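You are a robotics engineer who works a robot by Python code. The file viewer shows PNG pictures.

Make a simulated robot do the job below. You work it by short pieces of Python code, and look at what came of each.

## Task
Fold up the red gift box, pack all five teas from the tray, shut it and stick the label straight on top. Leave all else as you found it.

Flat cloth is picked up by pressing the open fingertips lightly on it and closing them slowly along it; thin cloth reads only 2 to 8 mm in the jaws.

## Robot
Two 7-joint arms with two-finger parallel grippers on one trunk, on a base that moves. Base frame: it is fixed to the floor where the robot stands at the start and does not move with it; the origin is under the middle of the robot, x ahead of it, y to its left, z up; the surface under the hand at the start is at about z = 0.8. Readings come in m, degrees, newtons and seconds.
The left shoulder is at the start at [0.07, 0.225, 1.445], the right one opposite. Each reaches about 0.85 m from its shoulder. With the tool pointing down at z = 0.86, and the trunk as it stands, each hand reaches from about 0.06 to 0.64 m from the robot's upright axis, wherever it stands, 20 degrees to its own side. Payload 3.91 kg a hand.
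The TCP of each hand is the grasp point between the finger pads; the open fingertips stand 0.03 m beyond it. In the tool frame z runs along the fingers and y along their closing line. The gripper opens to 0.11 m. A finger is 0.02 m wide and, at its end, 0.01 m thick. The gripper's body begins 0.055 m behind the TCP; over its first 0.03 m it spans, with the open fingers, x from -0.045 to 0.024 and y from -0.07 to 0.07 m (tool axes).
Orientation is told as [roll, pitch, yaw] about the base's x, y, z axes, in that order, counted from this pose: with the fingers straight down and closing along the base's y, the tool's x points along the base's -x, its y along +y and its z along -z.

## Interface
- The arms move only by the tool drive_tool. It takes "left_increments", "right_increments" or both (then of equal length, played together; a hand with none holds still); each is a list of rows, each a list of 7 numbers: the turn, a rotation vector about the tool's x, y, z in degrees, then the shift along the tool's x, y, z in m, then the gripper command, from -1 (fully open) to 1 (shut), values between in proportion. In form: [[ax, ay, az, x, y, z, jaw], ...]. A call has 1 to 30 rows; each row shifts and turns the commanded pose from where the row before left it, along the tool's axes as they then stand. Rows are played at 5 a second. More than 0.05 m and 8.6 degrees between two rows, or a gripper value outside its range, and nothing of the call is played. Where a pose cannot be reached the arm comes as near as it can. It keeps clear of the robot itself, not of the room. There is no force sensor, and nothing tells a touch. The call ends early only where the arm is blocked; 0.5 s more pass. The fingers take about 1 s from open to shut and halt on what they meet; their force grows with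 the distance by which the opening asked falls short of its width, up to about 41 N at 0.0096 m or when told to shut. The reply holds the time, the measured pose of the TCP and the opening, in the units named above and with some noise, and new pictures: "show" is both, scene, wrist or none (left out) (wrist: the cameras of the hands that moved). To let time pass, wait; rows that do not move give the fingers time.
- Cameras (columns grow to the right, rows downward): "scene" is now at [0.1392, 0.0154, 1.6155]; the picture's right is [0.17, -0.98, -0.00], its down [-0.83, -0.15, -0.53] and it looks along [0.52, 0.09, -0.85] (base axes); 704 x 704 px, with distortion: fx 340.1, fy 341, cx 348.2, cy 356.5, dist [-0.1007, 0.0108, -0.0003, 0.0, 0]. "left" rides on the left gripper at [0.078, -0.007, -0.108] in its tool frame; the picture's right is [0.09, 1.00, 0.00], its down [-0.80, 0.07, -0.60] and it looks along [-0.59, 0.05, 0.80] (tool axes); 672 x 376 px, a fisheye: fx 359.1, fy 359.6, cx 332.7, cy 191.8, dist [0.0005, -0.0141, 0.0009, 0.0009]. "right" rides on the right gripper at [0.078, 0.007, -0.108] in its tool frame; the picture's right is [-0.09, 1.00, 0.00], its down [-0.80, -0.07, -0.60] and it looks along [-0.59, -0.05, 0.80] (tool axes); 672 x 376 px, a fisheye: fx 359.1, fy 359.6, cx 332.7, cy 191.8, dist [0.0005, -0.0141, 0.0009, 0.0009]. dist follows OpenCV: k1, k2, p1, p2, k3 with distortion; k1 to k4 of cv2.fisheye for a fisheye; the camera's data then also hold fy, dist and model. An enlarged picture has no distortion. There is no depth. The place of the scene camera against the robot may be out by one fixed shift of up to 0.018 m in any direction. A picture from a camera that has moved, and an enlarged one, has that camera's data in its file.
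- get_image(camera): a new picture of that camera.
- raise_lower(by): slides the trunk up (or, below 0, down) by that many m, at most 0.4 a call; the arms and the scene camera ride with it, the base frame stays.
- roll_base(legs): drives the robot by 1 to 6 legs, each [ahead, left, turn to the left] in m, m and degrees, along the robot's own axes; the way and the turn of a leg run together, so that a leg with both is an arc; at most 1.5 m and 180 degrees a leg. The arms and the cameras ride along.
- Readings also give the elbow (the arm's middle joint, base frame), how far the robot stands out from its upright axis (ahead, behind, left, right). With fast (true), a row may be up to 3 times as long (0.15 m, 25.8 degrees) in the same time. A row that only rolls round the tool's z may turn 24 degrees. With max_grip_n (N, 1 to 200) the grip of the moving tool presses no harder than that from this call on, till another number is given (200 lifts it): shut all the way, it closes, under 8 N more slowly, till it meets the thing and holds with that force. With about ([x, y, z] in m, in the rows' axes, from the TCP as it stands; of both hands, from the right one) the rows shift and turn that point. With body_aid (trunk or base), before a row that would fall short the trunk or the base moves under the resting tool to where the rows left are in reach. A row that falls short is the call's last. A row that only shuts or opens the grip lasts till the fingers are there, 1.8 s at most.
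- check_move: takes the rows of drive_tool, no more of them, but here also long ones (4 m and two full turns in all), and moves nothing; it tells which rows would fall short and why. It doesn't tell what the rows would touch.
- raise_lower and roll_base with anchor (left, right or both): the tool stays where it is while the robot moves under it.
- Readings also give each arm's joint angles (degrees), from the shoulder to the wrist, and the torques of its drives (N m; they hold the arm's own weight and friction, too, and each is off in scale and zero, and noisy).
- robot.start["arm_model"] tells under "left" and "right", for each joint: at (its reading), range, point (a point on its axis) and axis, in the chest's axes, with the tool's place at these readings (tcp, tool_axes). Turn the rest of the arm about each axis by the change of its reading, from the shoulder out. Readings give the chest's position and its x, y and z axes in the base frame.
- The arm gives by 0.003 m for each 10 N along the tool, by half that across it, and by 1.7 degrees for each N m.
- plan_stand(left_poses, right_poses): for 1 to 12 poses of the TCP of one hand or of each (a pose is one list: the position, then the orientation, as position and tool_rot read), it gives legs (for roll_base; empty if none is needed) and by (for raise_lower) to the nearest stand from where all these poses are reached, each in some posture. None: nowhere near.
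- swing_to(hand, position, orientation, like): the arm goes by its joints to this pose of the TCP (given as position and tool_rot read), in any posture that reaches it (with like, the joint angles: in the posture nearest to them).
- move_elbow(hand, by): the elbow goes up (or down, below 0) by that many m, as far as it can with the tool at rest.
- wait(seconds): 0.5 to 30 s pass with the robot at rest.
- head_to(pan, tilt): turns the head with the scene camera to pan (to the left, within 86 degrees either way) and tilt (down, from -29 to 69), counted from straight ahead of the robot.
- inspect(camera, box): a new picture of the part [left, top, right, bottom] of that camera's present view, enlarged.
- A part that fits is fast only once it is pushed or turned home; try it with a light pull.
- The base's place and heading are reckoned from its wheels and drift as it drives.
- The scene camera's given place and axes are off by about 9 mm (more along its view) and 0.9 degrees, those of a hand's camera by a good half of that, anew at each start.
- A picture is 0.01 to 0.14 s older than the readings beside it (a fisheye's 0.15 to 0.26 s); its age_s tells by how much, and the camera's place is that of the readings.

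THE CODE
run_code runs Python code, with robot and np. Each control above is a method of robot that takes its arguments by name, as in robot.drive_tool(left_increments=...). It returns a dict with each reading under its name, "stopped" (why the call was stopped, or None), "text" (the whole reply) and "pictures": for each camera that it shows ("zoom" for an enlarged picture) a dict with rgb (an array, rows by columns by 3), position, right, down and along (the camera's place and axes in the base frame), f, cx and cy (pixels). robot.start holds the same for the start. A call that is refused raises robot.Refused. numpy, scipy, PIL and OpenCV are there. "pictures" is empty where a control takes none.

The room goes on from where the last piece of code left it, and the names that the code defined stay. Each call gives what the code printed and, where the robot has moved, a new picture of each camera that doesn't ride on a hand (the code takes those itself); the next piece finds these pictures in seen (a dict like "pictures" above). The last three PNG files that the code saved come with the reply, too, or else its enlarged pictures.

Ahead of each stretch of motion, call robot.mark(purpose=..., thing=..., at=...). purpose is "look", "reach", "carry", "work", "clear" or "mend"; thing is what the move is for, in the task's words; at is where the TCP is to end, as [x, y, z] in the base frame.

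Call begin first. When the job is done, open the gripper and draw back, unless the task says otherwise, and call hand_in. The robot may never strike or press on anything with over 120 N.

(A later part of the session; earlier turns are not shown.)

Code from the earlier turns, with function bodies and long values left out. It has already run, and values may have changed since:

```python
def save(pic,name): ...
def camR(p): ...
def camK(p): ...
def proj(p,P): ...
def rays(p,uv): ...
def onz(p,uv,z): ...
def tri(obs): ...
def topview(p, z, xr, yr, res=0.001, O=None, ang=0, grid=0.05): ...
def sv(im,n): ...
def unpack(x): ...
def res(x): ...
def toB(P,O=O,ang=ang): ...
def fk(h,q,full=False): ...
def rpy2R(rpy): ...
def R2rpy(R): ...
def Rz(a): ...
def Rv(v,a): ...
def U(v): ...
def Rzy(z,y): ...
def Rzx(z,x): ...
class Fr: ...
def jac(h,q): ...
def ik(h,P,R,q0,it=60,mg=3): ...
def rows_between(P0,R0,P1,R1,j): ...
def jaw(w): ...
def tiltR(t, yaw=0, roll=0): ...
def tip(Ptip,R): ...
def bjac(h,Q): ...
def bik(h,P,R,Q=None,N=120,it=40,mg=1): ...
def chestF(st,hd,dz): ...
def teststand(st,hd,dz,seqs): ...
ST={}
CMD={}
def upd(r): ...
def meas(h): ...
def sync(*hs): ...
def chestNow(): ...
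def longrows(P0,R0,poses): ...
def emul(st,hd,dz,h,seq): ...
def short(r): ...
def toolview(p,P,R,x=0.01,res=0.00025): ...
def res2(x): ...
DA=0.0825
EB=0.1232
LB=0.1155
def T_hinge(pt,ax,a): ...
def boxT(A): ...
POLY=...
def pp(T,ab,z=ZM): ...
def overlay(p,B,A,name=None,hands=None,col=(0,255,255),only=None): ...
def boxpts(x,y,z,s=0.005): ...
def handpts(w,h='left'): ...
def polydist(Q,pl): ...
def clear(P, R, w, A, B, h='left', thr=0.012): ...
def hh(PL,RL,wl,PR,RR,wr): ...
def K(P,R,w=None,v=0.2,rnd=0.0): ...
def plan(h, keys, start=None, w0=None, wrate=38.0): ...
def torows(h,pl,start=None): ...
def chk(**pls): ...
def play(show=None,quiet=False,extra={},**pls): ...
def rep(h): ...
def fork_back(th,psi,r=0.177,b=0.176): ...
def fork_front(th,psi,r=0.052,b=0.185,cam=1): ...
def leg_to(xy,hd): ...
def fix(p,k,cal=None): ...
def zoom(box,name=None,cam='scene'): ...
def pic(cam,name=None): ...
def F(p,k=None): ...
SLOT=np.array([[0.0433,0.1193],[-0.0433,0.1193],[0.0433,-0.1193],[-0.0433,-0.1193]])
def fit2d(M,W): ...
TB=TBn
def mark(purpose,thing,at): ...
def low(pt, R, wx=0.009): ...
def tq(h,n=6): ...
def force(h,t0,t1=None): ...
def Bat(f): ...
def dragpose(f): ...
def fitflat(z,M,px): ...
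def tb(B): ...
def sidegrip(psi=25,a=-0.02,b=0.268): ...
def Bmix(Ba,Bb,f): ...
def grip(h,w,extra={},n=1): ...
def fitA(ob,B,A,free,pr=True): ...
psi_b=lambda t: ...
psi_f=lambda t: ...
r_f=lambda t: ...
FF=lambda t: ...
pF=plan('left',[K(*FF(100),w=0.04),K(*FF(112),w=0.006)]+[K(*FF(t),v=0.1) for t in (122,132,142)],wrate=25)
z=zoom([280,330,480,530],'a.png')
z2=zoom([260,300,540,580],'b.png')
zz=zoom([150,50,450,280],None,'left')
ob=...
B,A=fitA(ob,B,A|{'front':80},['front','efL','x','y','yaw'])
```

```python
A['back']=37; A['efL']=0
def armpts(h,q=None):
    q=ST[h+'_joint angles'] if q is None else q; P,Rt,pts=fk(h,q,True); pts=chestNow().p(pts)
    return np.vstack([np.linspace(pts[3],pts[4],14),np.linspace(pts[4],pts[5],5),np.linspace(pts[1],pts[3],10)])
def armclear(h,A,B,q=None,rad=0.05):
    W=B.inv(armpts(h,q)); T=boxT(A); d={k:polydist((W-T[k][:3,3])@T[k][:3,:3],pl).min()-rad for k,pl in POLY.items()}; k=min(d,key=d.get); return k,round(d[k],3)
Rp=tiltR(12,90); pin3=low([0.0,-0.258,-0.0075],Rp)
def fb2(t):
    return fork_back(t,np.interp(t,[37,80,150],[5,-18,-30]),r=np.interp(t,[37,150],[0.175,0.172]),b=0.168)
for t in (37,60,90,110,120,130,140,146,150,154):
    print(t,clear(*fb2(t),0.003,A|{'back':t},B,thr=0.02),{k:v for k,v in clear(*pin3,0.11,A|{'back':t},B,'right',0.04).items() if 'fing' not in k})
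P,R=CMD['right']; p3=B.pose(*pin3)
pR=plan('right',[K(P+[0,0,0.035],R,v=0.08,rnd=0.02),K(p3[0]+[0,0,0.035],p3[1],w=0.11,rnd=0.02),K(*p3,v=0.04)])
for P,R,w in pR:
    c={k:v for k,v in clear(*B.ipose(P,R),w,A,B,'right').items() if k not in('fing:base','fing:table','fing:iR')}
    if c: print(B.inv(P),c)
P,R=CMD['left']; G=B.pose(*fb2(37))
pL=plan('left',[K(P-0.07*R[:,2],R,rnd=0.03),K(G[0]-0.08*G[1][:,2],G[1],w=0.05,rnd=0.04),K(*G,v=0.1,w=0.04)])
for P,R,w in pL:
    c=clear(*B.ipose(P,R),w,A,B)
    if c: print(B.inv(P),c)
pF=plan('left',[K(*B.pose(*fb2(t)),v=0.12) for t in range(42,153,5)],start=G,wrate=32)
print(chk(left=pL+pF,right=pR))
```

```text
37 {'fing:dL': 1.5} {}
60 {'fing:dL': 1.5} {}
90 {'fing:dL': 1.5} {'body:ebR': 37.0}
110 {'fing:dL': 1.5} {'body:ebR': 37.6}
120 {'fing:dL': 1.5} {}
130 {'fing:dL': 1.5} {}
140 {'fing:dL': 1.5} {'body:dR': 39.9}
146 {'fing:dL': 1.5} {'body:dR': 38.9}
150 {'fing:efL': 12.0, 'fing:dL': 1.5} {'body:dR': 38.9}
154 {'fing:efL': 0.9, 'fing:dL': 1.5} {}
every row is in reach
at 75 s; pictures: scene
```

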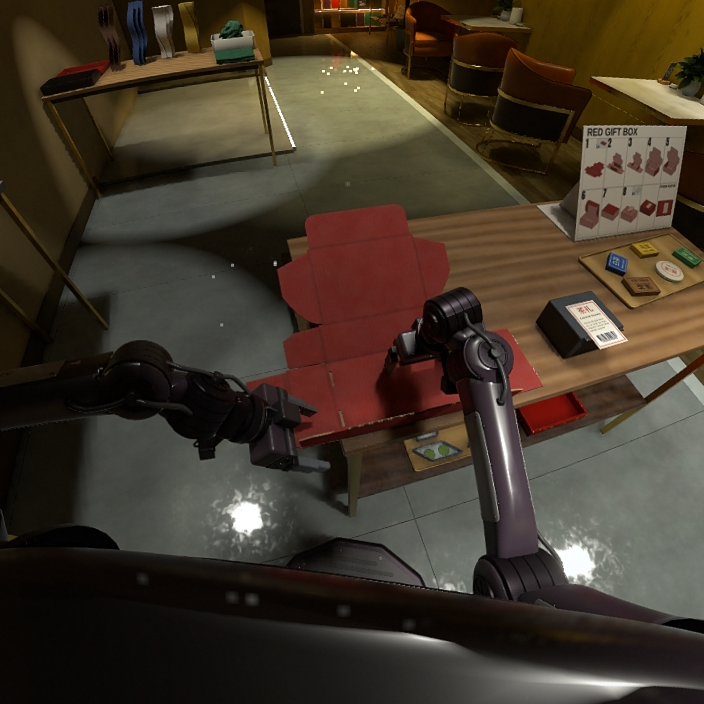

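```python
def fb2(t):
    return fork_back(t,np.interp(t,[37,80,150],[5,-18,-28]),r=np.interp(t,[37,150],[0.175,0.160]),b=0.168)
for t in (146,150,154,157): print(t,clear(*fb2(t),0.003,A|{'back':t},B,thr=0.02))
mark('reach','red gift box back wall',G[0])
play(left=pL,right=pR)
for t in (90,110,120,130,140,150,155): print(t,armclear('right',A|{'back':t},B))
z=zoom([220,200,560,540]); overlay(F(z),B,A,'a.png'); wl=pic('left'); overlay(F(wl),B,A,'b.png')
```

```text
146 {'fing:dL': 1.5, 'body:efL': 19.0, 'body:dL': 20.0}
150 {'fing:efL': 16.4, 'fing:dL': 1.5, 'body:efL': 17.0, 'body:dL': 19.4}
154 {'fing:efL': 4.9, 'fing:dL': 1.5, 'body:efL': 15.9, 'body:dL': 19.4, 'body:iL': 20.0}
157 {'fing:efL': 0.1, 'fing:dL': 1.5, 'body:efL': 15.4, 'body:dL': 19.4, 'body:iL': 16.5}
left err mm [0.7 1.5 0.3] deg [ 0.3  0.5 -0.2] w 0.0404 q [41.4, 48.4, -62.2, 63.3, -5.0, 56.8, 107.7] tq [19.18, 9.37, 5.55, 2.65, 1.02, 0.74, 0.0] elb [0.043 0.398 0.253]
right err mm [ 0.3 -0.2  8.9] deg [-0.1  0.1  0.1] w 0.11 q [32.9, -3.8, 18.9, 71.1, -10.4, -109.0, -115.6] tq [7.79, 2.02, 0.22, 2.11, -0.1, 1.86, -0.05] elb [-0.191 -0.206  0.164]
90 ('efR', np.float64(0.08))
110 ('dR', np.float64(0.055))
120 ('dR', np.float64(0.041))
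130 ('dR', np.float64(0.03))
140 ('tuck', np.float64(0.021))
150 ('tuck', np.float64(0.007))
155 ('tuck', np.float64(0.014))
at 80 s; pictures: scene, a.png, b.png
```

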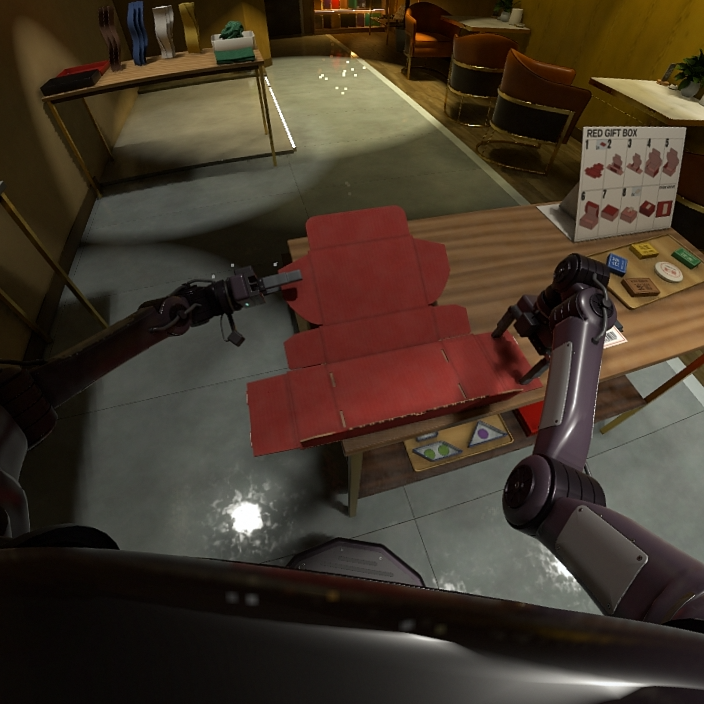

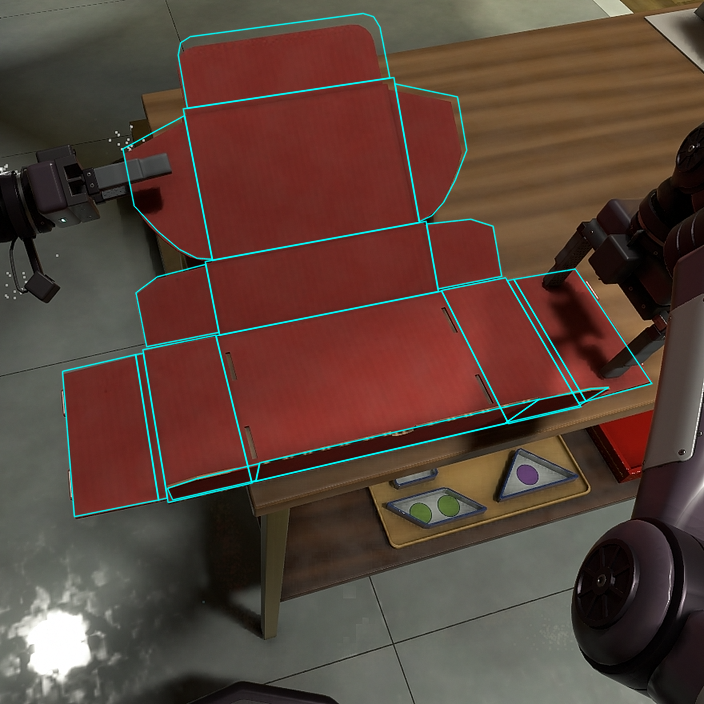

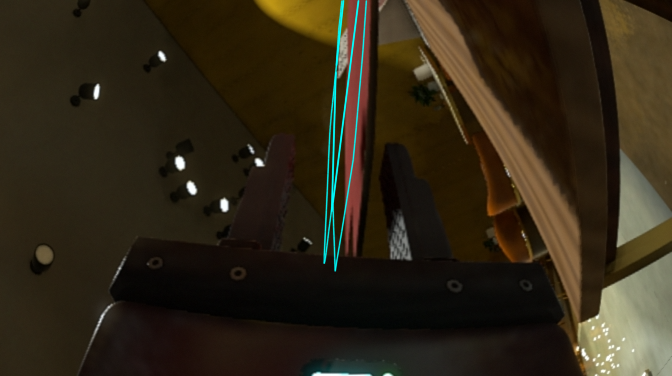

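```python
def manifold(h,pose=None,q=None,step=6,n=14):
    q0=np.array(ST[h+'_joint angles'] if q is None else q,float); P,R=fk(h,q0) if pose is None else chestNow().ipose(*pose); out=[]
    for sg in (-1,1):
        q=q0.copy(); prev=None
        for i in range(n):
            J=jac(h,q)[3]; v=np.linalg.svd(J)[2][-1]; v=v*np.sign(v[2])*sg if prev is None else v*np.sign(v@prev); prev=v
            Q,e,mg,pts=bik(h,P,R,Q=(q+step*v)[None],it=6,mg=-20); q=Q[0]; out.append((sg*(i+1),q.copy(),mg[0],TB.inv(chestNow().p(pts[0,3]))))
    return sorted(out,key=lambda t:t[0])
for i,q,mg,el in manifold('right',step=10,n=9): print(i,np.round(q),round(mg),np.round(el,3),armclear('right',A|{'back':149},B,q))
```

```text
-9 [  37.    5.   -6.   62.   57. -113. -166.] 2 [-0.191 -0.249  0.182] ('tuck', np.float64(0.015))
-8 [  36.    4.   -4.   64.   50. -112. -161.] 3 [-0.194 -0.243  0.177] ('tuck', np.float64(0.013))
-7 [  35.    3.   -1.   66.   43. -111. -155.] 4 [-0.197 -0.237  0.172] ('tuck', np.float64(0.011))
-6 [  34.    2.    2.   68.   35. -110. -149.] 5 [-0.198 -0.231  0.169] ('tuck', np.float64(0.009))
-5 [  33.    1.    5.   69.   28. -110. -144.] 5 [-0.199 -0.225  0.167] ('tuck', np.float64(0.008))
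-4 [  33.    0.    8.   70.   20. -109. -138.] 6 [-0.2   -0.22   0.165] ('tuck', np.float64(0.007))
-3 [  32.   -1.   10.   71.   13. -109. -133.] 6 [-0.199 -0.216  0.164] ('tuck', np.float64(0.007))
-2 [  32.   -2.   13.   71.    5. -109. -127.] 6 [-0.197 -0.212  0.164] ('tuck', np.float64(0.007))
-1 [  32.   -3.   16.   71.   -3. -109. -121.] 6 [-0.195 -0.208  0.164] ('tuck', np.float64(0.007))
1 [  34.   -5.   22.   71.  -18. -109. -110.] 6 [-0.189 -0.204  0.168] ('tuck', np.float64(0.007))
2 [  35.   -5.   25.   70.  -26. -110. -104.] 5 [-0.184 -0.203  0.171] ('tuck', np.float64(0.006))
3 [  36.   -6.   27.   68.  -33. -110.  -99.] 5 [-0.18  -0.202  0.174] ('tuck', np.float64(0.006))
4 [  37.   -6.   30.   67.  -41. -111.  -93.] 4 [-0.175 -0.203  0.178] ('tuck', np.float64(0.006))
5 [  38.   -7.   33.   65.  -48. -112.  -87.] 3 [-0.169 -0.204  0.183] ('tuck', np.float64(0.007))
6 [  40.   -7.   36.   63.  -55. -113.  -82.] 2 [-0.164 -0.206  0.189] ('tuck', np.float64(0.007))
7 [  42.   -7.   39.   60.  -62. -114.  -76.] 1 [-0.158 -0.209  0.195] ('tuck', np.float64(0.008))
8 [  44.   -7.   42.   57.  -69. -116.  -71.] -1 [-0.152 -0.213  0.202] ('tuck', np.float64(0.01))
9 [  46.   -7.   46.   54.  -75. -118.  -66.] -3 [-0.147 -0.217  0.209] ('tuck', np.float64(0.014))
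at 80 s; pictures: none, as the robot has not moved
```

```python
mark('work','red gift box back wall',B.pose(*fb2(150))[0])
print(grip('left',0.0035))
play(left=plan('left',[K(*B.pose(*fb2(t)),v=0.12) for t in range(40,126,5)],wrate=32)); rep('right')
z=zoom([220,240,560,580]); overlay(F(z),B,A|{'back':125},'a.png'); wl=pic('left'); overlay(F(wl),B,A|{'back':125},'b.png')
```

```text
0.0029
left err mm [-2.   2.   3.5] deg [-0.  -0.1 -0.1] w 0.0034 q [48.8, 84.7, -92.0, 132.4, 8.0, 1.6, 19.1] tq [6.56, 7.68, 3.42, 2.77, 0.69, 0.25, -0.05] elb [-0.025  0.519  0.372]
right err mm [ 0.3 -0.4  8.9] deg [-0.1  0.1  0.2] w 0.1101 q [33.1, -3.7, 18.9, 70.8, -10.4, -109.0, -115.6] tq [7.17, 1.89, 0.21, 2.61, -0.08, 1.65, 0.0] elb [-0.188 -0.208  0.165]
at 85 s; pictures: scene, a.png, b.png
```

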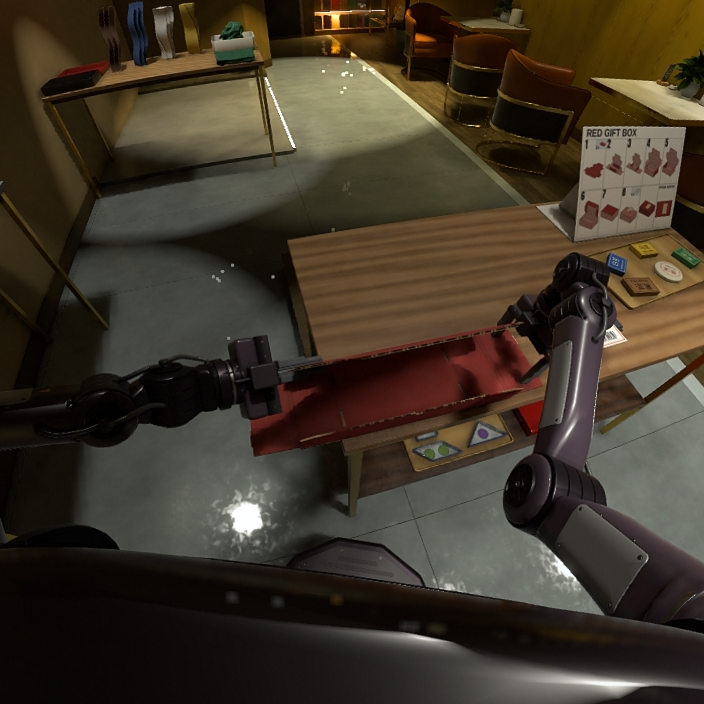

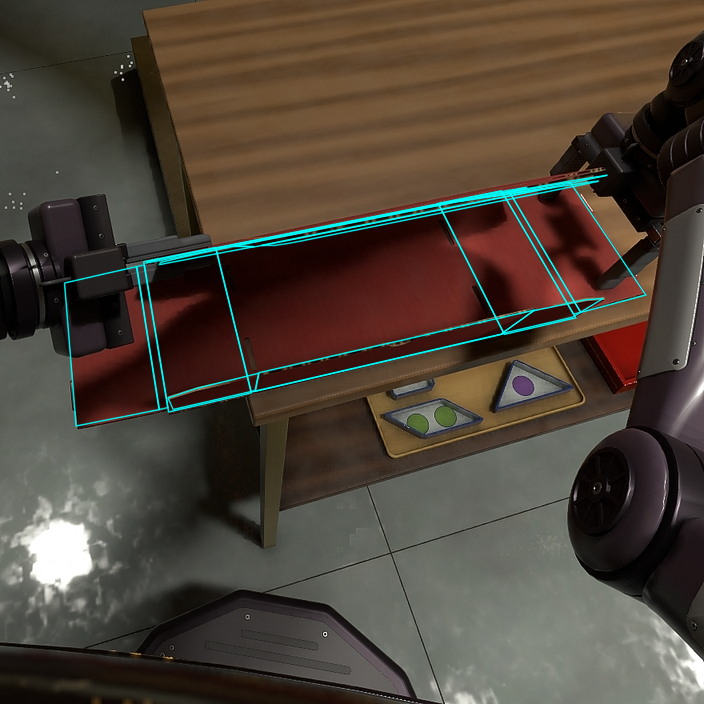

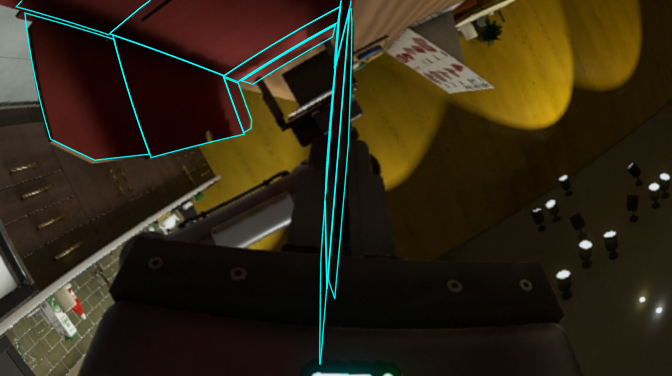

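```python
play(left=plan('left',[K(*B.pose(*fb2(t)),v=0.1) for t in (130,135,140,145,149,152)],wrate=25)); rep('right')
z=zoom([220,280,560,620],'c.png'); overlay(F(z),B,A|{'back':150},'a.png'); wl=pic('left'); overlay(F(wl),B,A|{'back':150},'b.png')
```

```text
left err mm [-2.   2.3  5.2] deg [-1.3 -0.2 -0.2] w 0.0061 q [35.1, 72.2, -106.4, 127.4, 41.8, 0.1, -25.2] tq [3.35, 11.81, 0.4, 1.73, -0.29, -2.05, 0.25] elb [-0.013  0.495  0.313]
right err mm [ 0.3 -0.5  8.9] deg [-0.1  0.1  0.2] w 0.1101 q [33.2, -3.7, 18.8, 70.5, -10.4, -108.8, -115.6] tq [7.47, 2.4, -0.05, 2.1, -0.06, 1.37, 0.03] elb [-0.192 -0.21   0.163]
at 87 s; pictures: scene, c.png, a.png, b.png
```

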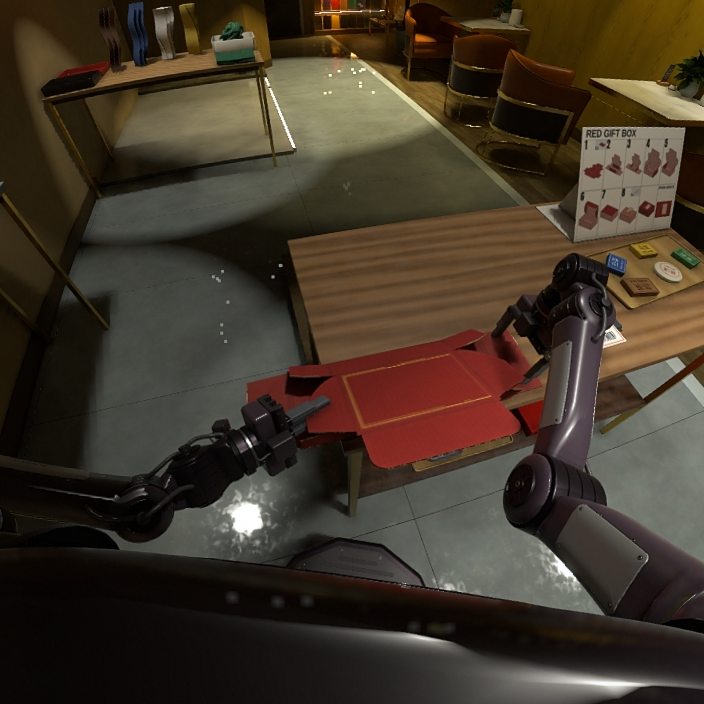

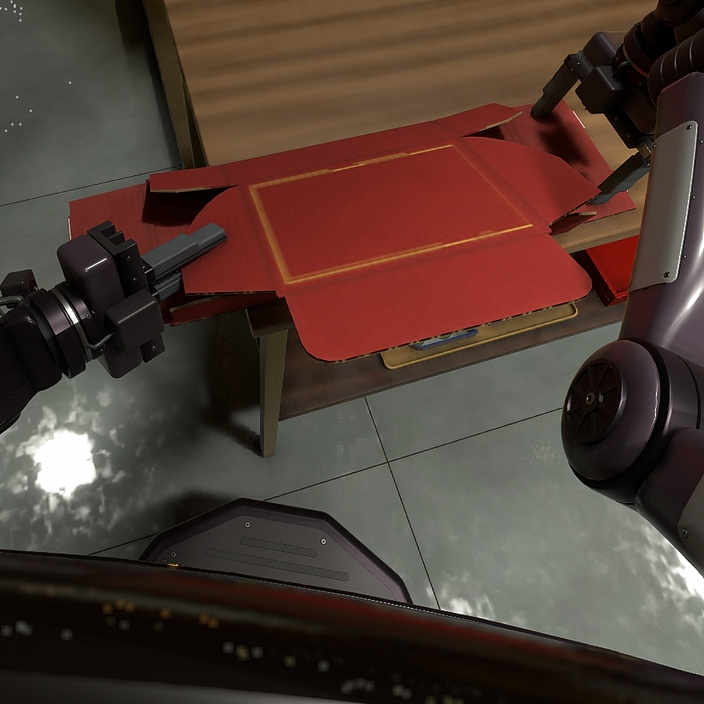

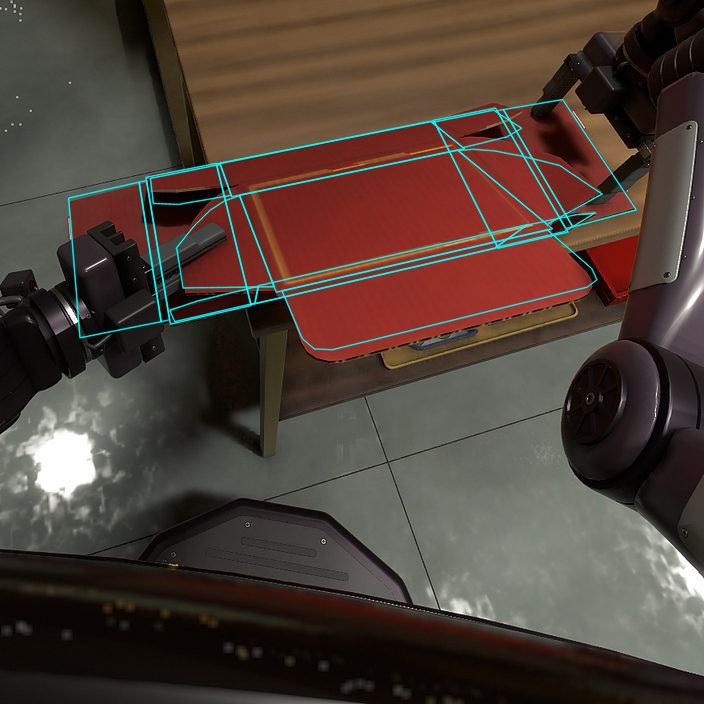

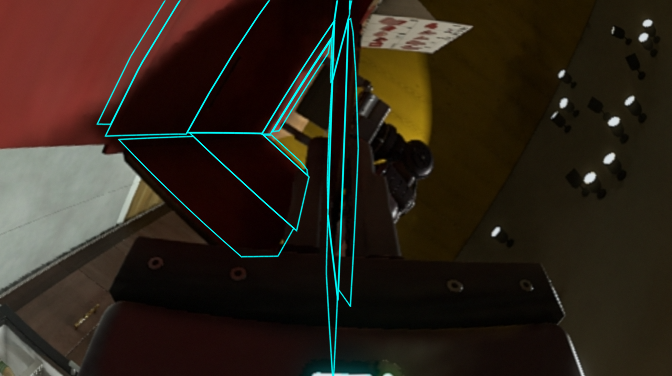

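```python
z=zoom([270,310,550,480],'a.png'); zz=zoom([180,0,480,300],None,'left'); sv((255*(zz['rgb']/255.)**0.45).astype(np.uint8),'b.png')
```

```text
at 88 s; pictures: a.png, b.png
```

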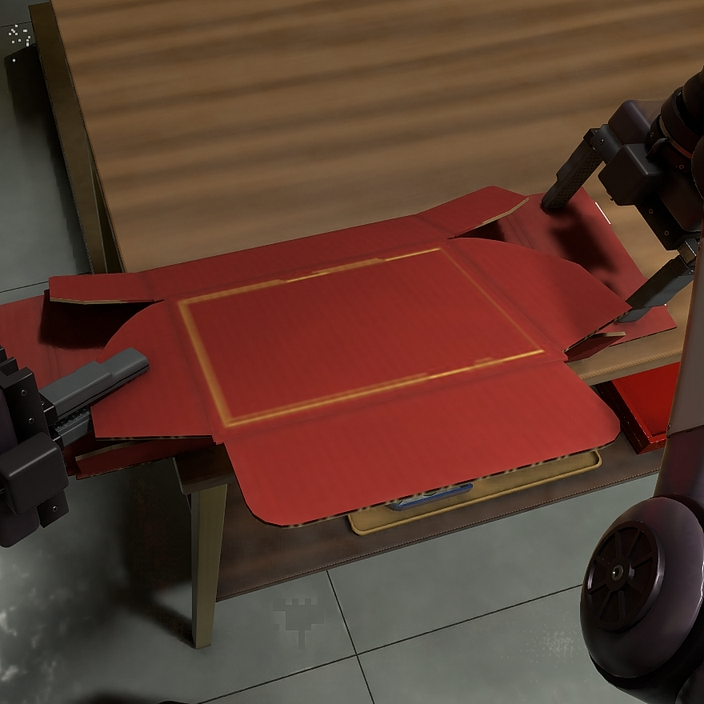

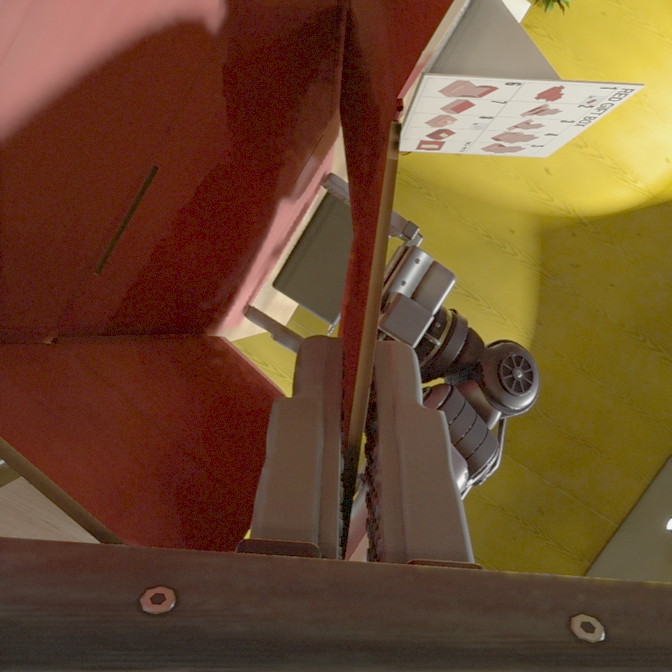

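```python
ob=[(z,'ebL',(0.1423,0.1995),(50,299)),(z,'ebR',(0.1423,-0.1995),(528,198)),(z,'lid',(0.32,LB),(216,443)),(z,'lid',(0.32,-LB),(567,361)),(z,'lid',(0.162,LB),(166,300)),(z,'lid',(0.162,-LB),(449,238)),(z,'dR',(0.289,-0.184),(630,308)),(z,'dL',(0.289,0.184),(96,438)),(z,'ebL',(0.0855,0.1975),(49,277)),(z,'ebR',(0.0855,-0.1975),(491,187)),(zz,'lid',(0.162,LB),(398,118))]
B2,A2=fitA(ob,B,A|{'back':142,'lid':15},['back','lid','x','y','yaw','dL','ebR'])
print(clear(*B.ipose(*meas('left')),0.006,A2,B2))
T=boxT(A2); print('lid to front wall top',polydist((pp(T['front'],[(-0.16,0)])-T['lid'][:3,3])@T['lid'][:3,:3],POLY['lid']))
```

```text
(array([ 0.0977, -0.1304]), np.float64(-1.12)) {'back': np.float64(142.8), 'front': np.float64(79.1), 'efL': 0, 'lid': np.float64(12.4), 'dL': np.float64(2.0), 'ebR': np.float64(-11.0)} res [  3  17   0   1   0   1   3  -2  -1   2  -1   4   3   2   0   0   4  14  -2  -1   7 -20]
{'fing:efL': 10.6, 'fing:dL': 0.0}
lid to front wall top [0.0232]
at 88 s; pictures: none, as the robot has not moved
```

```python
for fr in (['back','lid'],['back','lid','z'],['back','lid','x','y','z','yaw']):
    B2,A2=fitA(ob[:-1],B,A|{'back':140,'lid':15},fr); print(B2.o[2])
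overlay(F(zz),B2,A2,'a.png')
```

```text
(array([ 0.0997, -0.1296]), np.float64(-1.5)) {'back': np.float64(140.7), 'front': np.float64(79.1), 'efL': 0, 'lid': np.float64(16.5)} res [ 1 10  1 15 -4  0 -2  0 -4 -4 -3  0 -1  4 -3 -6  3 10 -1 13]
0.801
(array([ 0.0997, -0.1296]), np.float64(-1.5)) {'back': np.float64(144.2), 'front': np.float64(79.1), 'efL': 0, 'lid': np.float64(13.3)} res [ 0  8  5 11 -2  1  4  0 -3 -6  1 -2  6  3 -3 -5  1  4  3  6]
0.811162227639427
(array([ 0.106 , -0.1303]), np.float64(-0.93)) {'back': np.float64(149.5), 'front': np.float64(79.1), 'efL': 0, 'lid': np.float64(8.0)} res [ 1  9  1 10  0  2  1 -1 -3 -3 -2 -1  1  2  0 -3  0 -1 -1 -1]
0.8116820818276653
at 88 s; pictures: a.png
```

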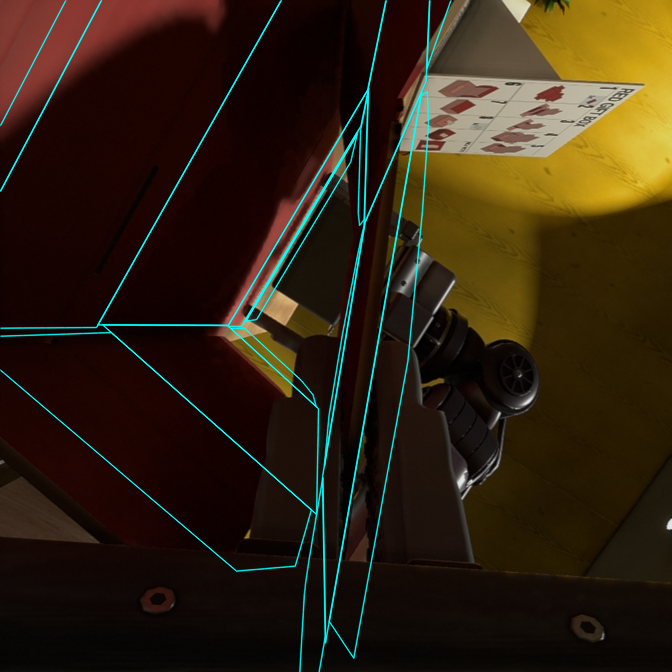

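```python
play(left=plan('left',[K(*B.pose(*fb2(t)),v=0.1) for t in (148,143)],wrate=25))
upd(robot.wait(seconds=20)); rep('left')
play(left=plan('left',[K(*B.pose(*fb2(t)),v=0.12) for t in range(138,104,-5)]+[K(*B.pose(*fb2(100)),w=0.03),K(*B.pose(*fb2(94)),w=0.07),K(*B.pose(*fb2(88)),w=0.11)],wrate=30))
z=zoom([220,170,560,510],'c.png'); overlay(F(z),B,A|{'back':85},'a.png'); wl=pic('left'); overlay(F(wl),B,A|{'back':85},'b.png')
```

```text
left err mm [-2.   2.5  2.8] deg [ 0.1 -0.  -0.3] w 0.0041 q [40.6, 78.3, -102.8, 131.7, 29.4, -2.6, -11.3] tq [6.62, 10.32, 2.81, 3.32, 0.68, -0.13, 0.09] elb [-0.017  0.509  0.342]
left err mm [-1.7  2.4  2.8] deg [ 0.2  0.  -0.4] w 0.0041 q [40.7, 78.3, -102.8, 131.7, 29.3, -2.6, -11.2] tq [5.79, 9.45, 2.55, 3.25, 0.73, 0.01, 0.04] elb [-0.017  0.509  0.342]
left err mm [-0.3  2.2  0.5] deg [ 0.2  0.1 -0.2] w 0.1097 q [60.3, 76.2, -82.2, 109.5, -13.7, 29.2, 63.6] tq [12.78, 5.79, 6.59, 1.45, 1.31, 0.75, 0.02] elb [0.007 0.495 0.364]
at 111 s; pictures: scene, c.png, a.png, b.png
```

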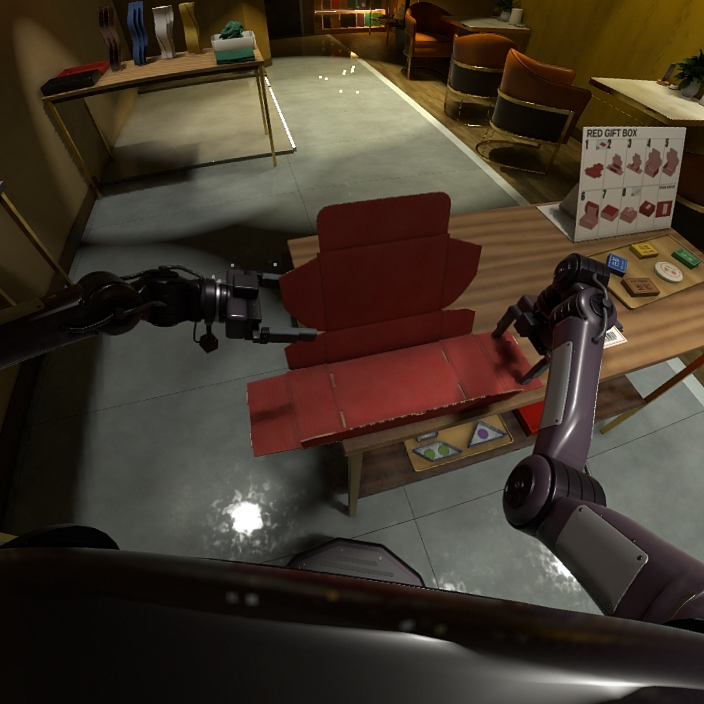

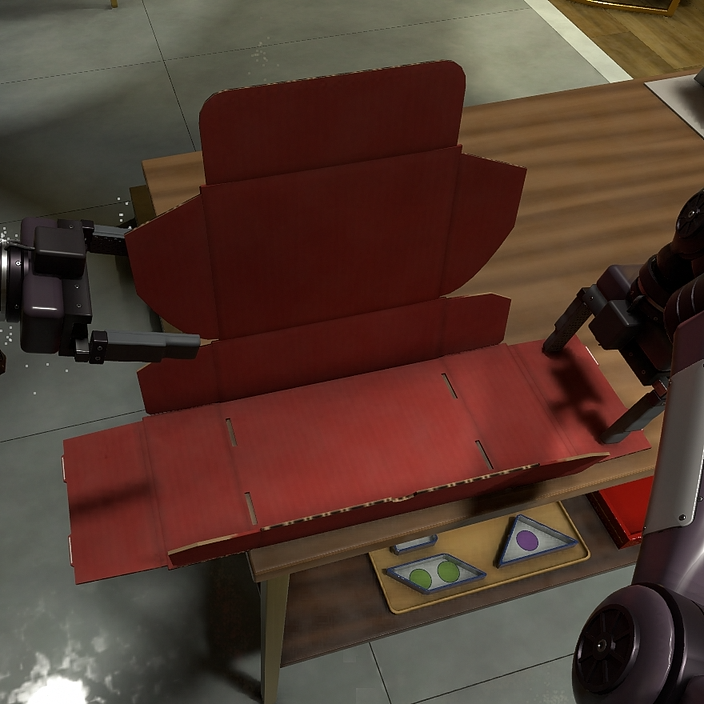

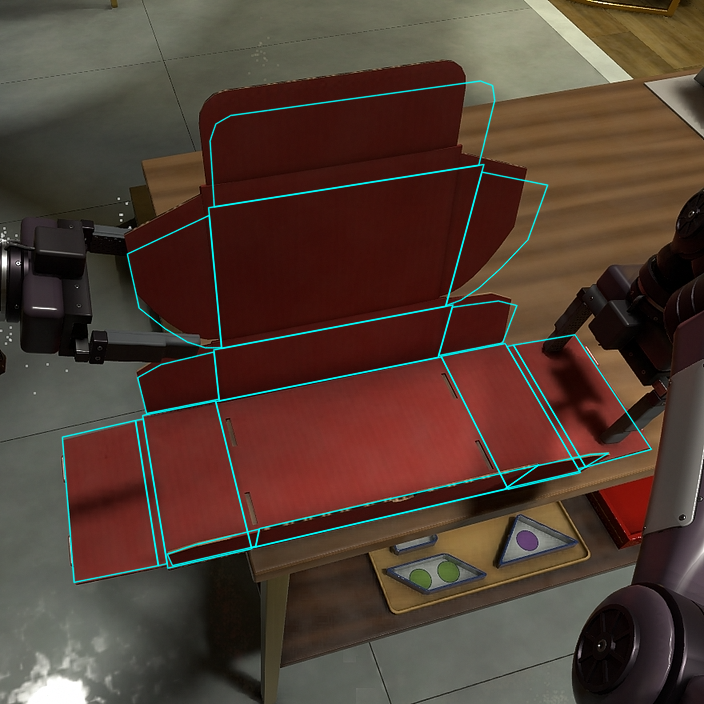

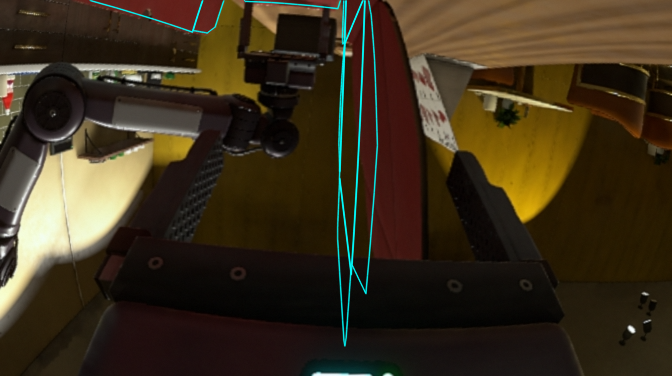

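```python
ob=[(z,'lid',(0.32,LB),(200,186)),(z,'lid',(0.32,-LB),(461,146)),(z,'dL',(0.289,0.184),(125,235)),(z,'dR',(0.289,-0.184),(526,168)),(z,'ebL',(0.1423,0.1995),(137,371)),(z,'ebR',(0.1423,-0.1995),(510,298)),(z,'lid',(0.162,LB),(217,338)),(z,'lid',(0.162,-LB),(442,297)),
(z,'base',SLOT[0],(231,432)),(z,'base',SLOT[1],(251,509)),(z,'base',SLOT[2],(450,386)),(z,'base',SLOT[3],(484,455)),(z,'iL',(-0.0765,0.2865),(76,583)),(z,'iR',(-0.0765,-0.2865),(650,448)),(z,'front',(-0.16,EB),(260,529)),(z,'efR',(-0.1423,-0.1995),(609,455))]
B,A=fitA(ob,B,A|{'back':75},['back','lid','x','y','yaw','front']); overlay(F(wl),B,A,'b.png')
```

```text
(array([ 0.0987, -0.1301]), np.float64(-1.2)) {'back': np.float64(73.7), 'front': np.float64(78.9), 'efL': 0, 'lid': np.float64(3.5)} res [ 0  0  2 -1 -2 -1  2 -1 -1  0  1  0  1  0 -3  0  0  0  0 -1 -1  0  0  0 -1  1  1  0  1  1  0 -2]
at 111 s; pictures: b.png
```

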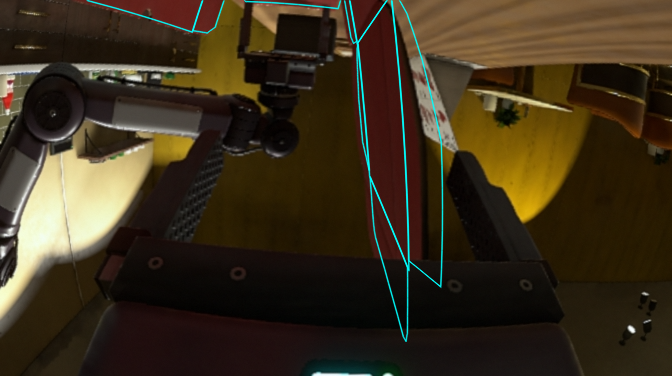

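```python
def earpose(name,phi,A,R,r=0.024,s=0.058,gap=0.0015,w=0.0,h='left'):
    # hand pose (box frame) whose finger just touches the ear's outer face
    sb=1 if name[-1]=='L' else -1; sa=1 if name[1]=='b' else -1
    T=boxT(A|{name:phi})[name]; c=pp(T,[(sa*(DA+r),sb*(EB+s))])[0]; n=-T[:3,2]
    f=handpts(w,h)['fing']@R.T-0.026*R[:,2]
    for d in np.arange(0.04,0.0,-0.0005):
        Q=(f+c+n*d-T[:3,3])@T[:3,:3]
        if polydist(Q,POLY[name]).min()<gap: break
    return c+n*d-0.026*R[:,2],R
def Reb(phi): return tiltR(np.interp(phi,[0,60,140],[48,42,35]),-90+np.interp(phi,[0,60,140],[-8,10,35]))
for ph in (0,20,40,60,80,100,120,138,155):
    G=earpose('ebL',ph,A,Reb(ph)); print(ph,np.round(G[0]+0.03*G[1][:,2],3),clear(*G,0,A|{'ebL':ph},B,thr=0.02))
P,R=CMD['left']
G0=earpose('ebL',0,A,Reb(0)); g0=B.pose(*G0)
pL=plan('left',[K(P-0.06*R[:,2],R,rnd=0.03),K(*B.pose(G0[0]+[0.025,0.055,0.025],G0[1]),w=0,rnd=0.03)|{'t':1.0},K(*B.pose(G0[0]+[0.015,0,0],G0[1]),v=0.1,rnd=0.01)])
for P,R,w in pL:
    c=clear(*B.ipose(P,R),w,A,B); print(np.round(B.inv(P),3),round(w,3),c)
pE=plan('left',[K(*B.pose(*earpose('ebL',ph,A,Reb(ph))),v=0.07) for ph in (0,15,30,45,60,75,90,105,120,130,138)],start=pL[-1][:2],w0=0)
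print(chk(left=pL+pE))
```

```text
0 [0.109 0.178 0.016] {'fing:ebL': 1.1, 'fing:oL': 18.1}
20 [0.085 0.181 0.023] {'fing:ebL': 1.2, 'fing:oL': 14.1}
40 [0.065 0.175 0.028] {'fing:ebL': 1.5}
60 [0.049 0.163 0.033] {'fing:ebL': 1.5}
80 [0.038 0.146 0.037] {'fing:ebL': 1.3}
100 [0.033 0.124 0.038] {'fing:ebL': 1.4}
120 [0.037 0.102 0.037] {'fing:ebL': 1.0}
138 [0.044 0.087 0.035] {'fing:ebL': 1.4}
155 [0.055 0.075 0.031] {'fing:ebL': 1.1, 'body:lid': 13.7, 'body:dL': 10.3}
[0.091 0.203 0.181] 0.11 {}
[0.095 0.224 0.177] 0.101 {}
[0.104 0.233 0.154] 0.08 {}
[0.113 0.239 0.129] 0.059 {}
[0.121 0.245 0.105] 0.038 {}
[0.129 0.25  0.082] 0.017 {}
[0.133 0.247 0.065] 0.0 {}
[0.133 0.235 0.052] 0.0 {}
[0.13  0.218 0.044] 0.0 {}
[0.127 0.2   0.036] 0.0 {}
every row is in reach
at 111 s; pictures: scene
```

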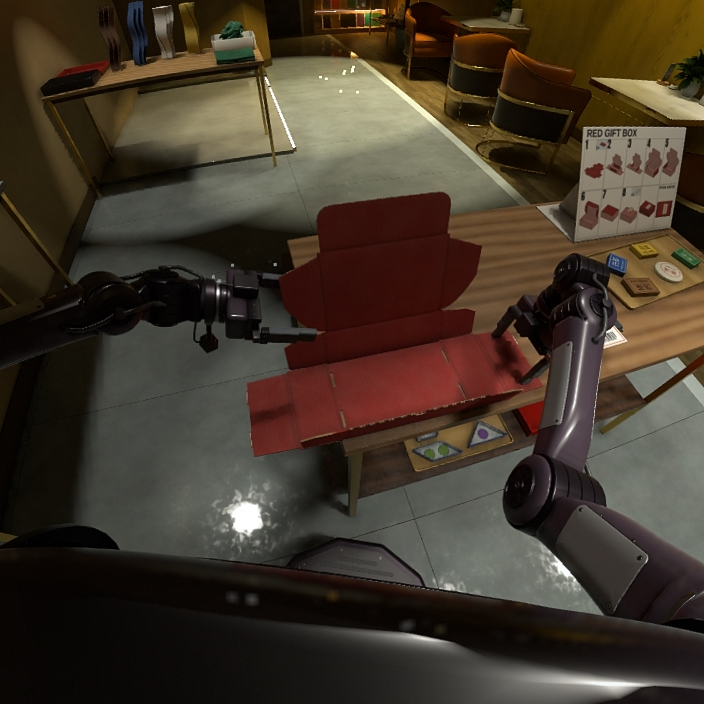

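```python
mark('work','red gift box left back ear',pE[-1][0])
play(left=pL+pE)
z=zoom([260,260,460,460],'c.png'); overlay(F(z),B,A|{'ebL':138},'a.png'); wl=pic('left'); overlay(F(wl),B,A|{'ebL':138},'b.png')
```

```text
left err mm [-2.   1.9  0.3] deg [ 0.4  0.4 -0. ] w 0.0 q [64.2, 50.8, -86.2, 117.1, -45.7, -35.3, 103.2] tq [16.66, 2.63, 6.03, 2.59, 0.94, -0.06, -0.08] elb [0.079 0.391 0.315]
at 116 s; pictures: scene, c.png, a.png, b.png
```

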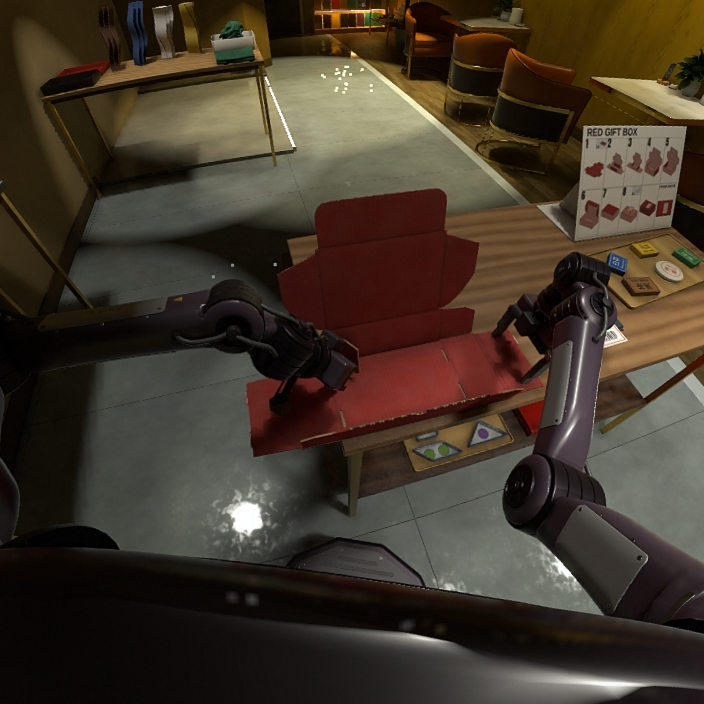

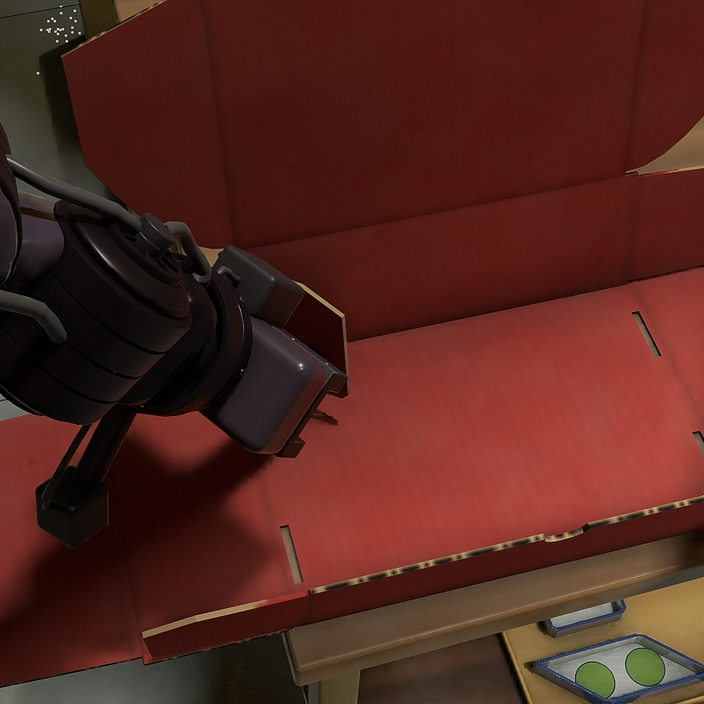

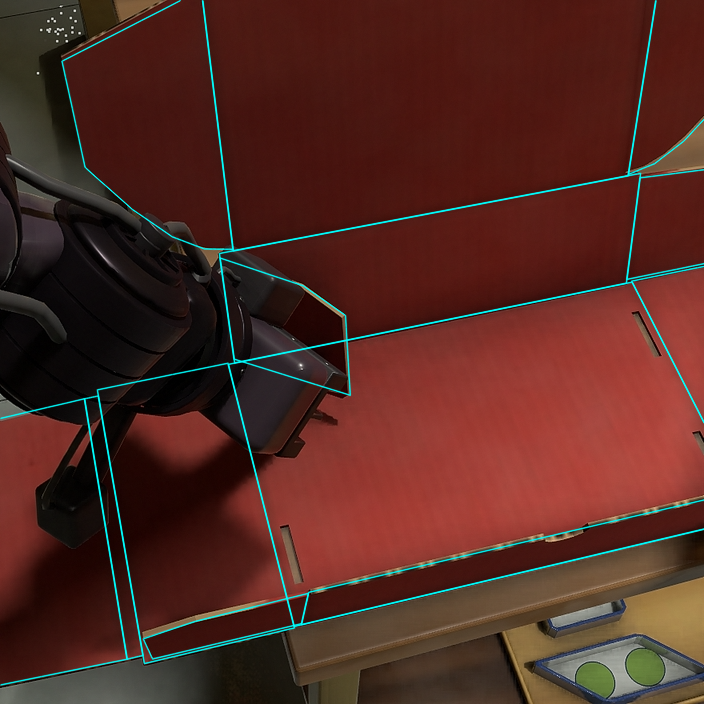

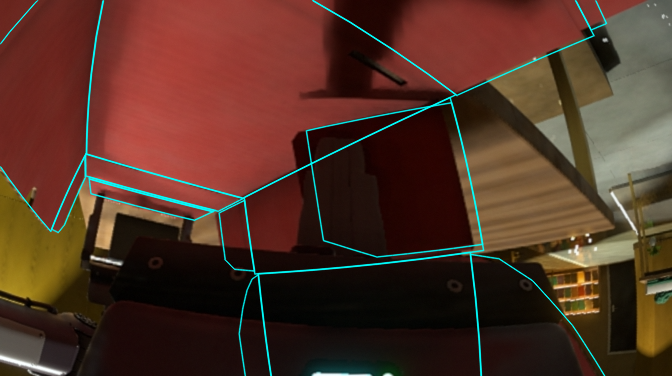

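```python
t0=tq('left')
play(left=plan('left',[K(*B.pose(*earpose('ebL',ph,A,Reb(ph))),v=0.04) for ph in (143,149)])); print(force('left',t0))
z=zoom([260,260,460,460],'c.png'); overlay(F(z),B,A|{'ebL':149},'a.png')
```

```text
left err mm [-0.4  2.3  1.5] deg [ 0.5  0.  -0.2] w 0.0 q [64.4, 48.6, -86.0, 114.9, -46.7, -35.5, 103.7] tq [16.42, 1.47, 6.17, 2.47, 1.05, -0.06, -0.03] elb [0.084 0.377 0.315]
[-0.5076 -3.3177 -2.0311]
at 117 s; pictures: scene, c.png, a.png
```

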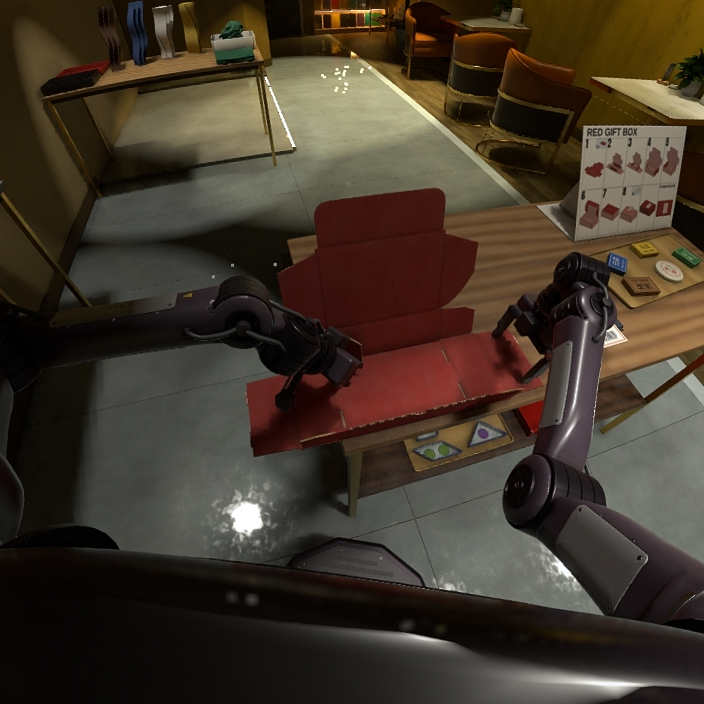

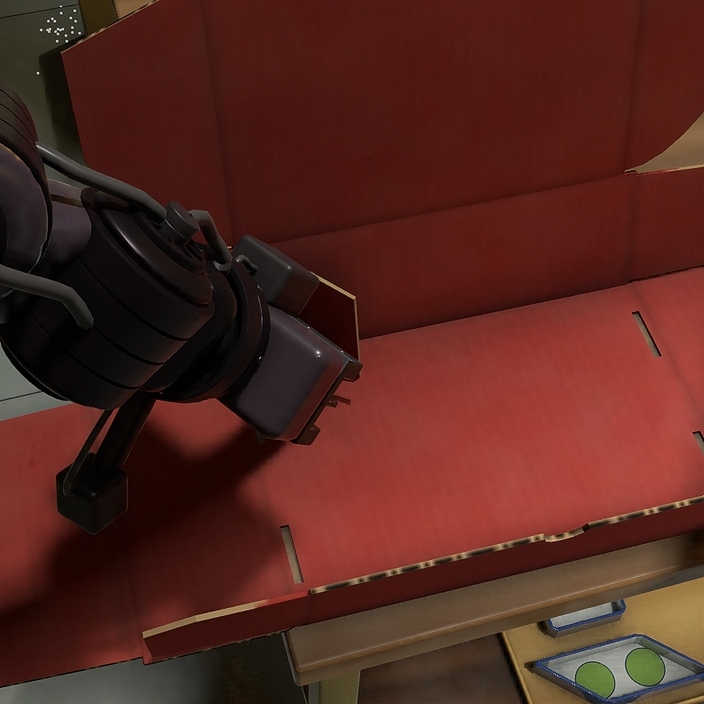

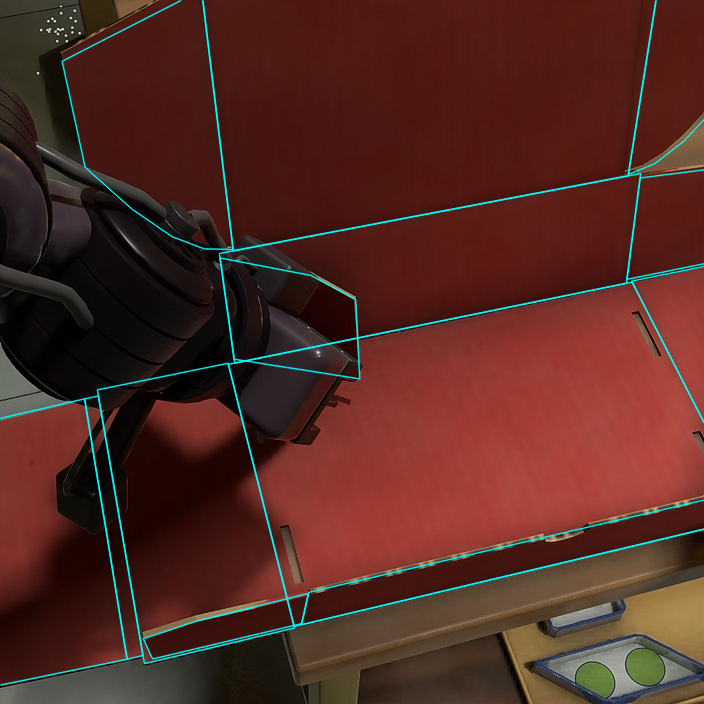

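```python
A1=A|{'back':72}
def Ref(phi): return tiltR(np.interp(phi,[0,60,150],[45,38,30]),-90+np.interp(phi,[0,60,150],[12,-5,-25]))
A2=A1|{'ebL':91}
for ph in (0,30,60,90,120,140,153):
    G=earpose('efL',ph,A2,Ref(ph)); print(ph,np.round(G[0]+0.03*G[1][:,2],3),clear(*G,0,A2|{'efL':ph},B,thr=0.02))
G0=earpose('efL',0,A2,Ref(0))
p1=plan('left',[K(*B.pose(*earpose('ebL',152,A1,Reb(152))),v=0.04)])
p2=plan('left',[K(*B.pose(*earpose('ebL',ph,A1,Reb(ph))),v=0.09) for ph in (135,115,95)]+[K(*B.pose([0.01,0.20,0.06],tiltR(40,-80)),rnd=0.03,v=0.15),K(*B.pose([-0.08,0.27,0.06],G0[1]),rnd=0.03,v=0.15),K(*B.pose(G0[0]+[-0.025,0.045,0.01],G0[1]),rnd=0.02,v=0.15),K(*B.pose(G0[0]+[-0.012,0,0],G0[1]),v=0.1)],start=p1[-1][:2])
for P,R,w in p2[4:]: print(np.round(B.inv(P),3),clear(*B.ipose(P,R),w,A2,B))
pE=plan('left',[K(*B.pose(*earpose('efL',ph,A2,Ref(ph))),v=0.08) for ph in (0,15,30,45,60,75,90,105,120,130,140,150)],start=p2[-1][:2])
print(chk(left=p1+p2+pE))
```

```text
0 [-0.105  0.178  0.018] {'fing:efL': 1.5, 'fing:oL': 16.5}
30 [-0.072  0.179  0.025] {'fing:efL': 1.1, 'fing:oL': 16.9}
60 [-0.046  0.163  0.03 ] {'fing:efL': 1.1}
90 [-0.031  0.134  0.033] {'fing:efL': 1.2}
120 [-0.032  0.104  0.032] {'fing:efL': 1.4, 'body:ebL': 17.3}
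140 [-0.04   0.087  0.031] {'fing:efL': 1.4, 'body:ebL': 7.5}
153 [-0.049  0.077  0.029] {'fing:efL': 1.4, 'body:ebL': 14.1}
[0.013 0.187 0.061] {}
[-0.003  0.209  0.06 ] {}
[-0.025  0.227  0.06 ] {}
[-0.048  0.245  0.06 ] {}
[-0.071  0.26   0.06 ] {}
[-0.095  0.261  0.057] {}
[-0.12   0.251  0.052] {}
[-0.13   0.236  0.048] {}
[-0.126  0.217  0.044] {}
[-0.121  0.199  0.04 ] {}
every row is in reach
at 117 s; pictures: scene
```

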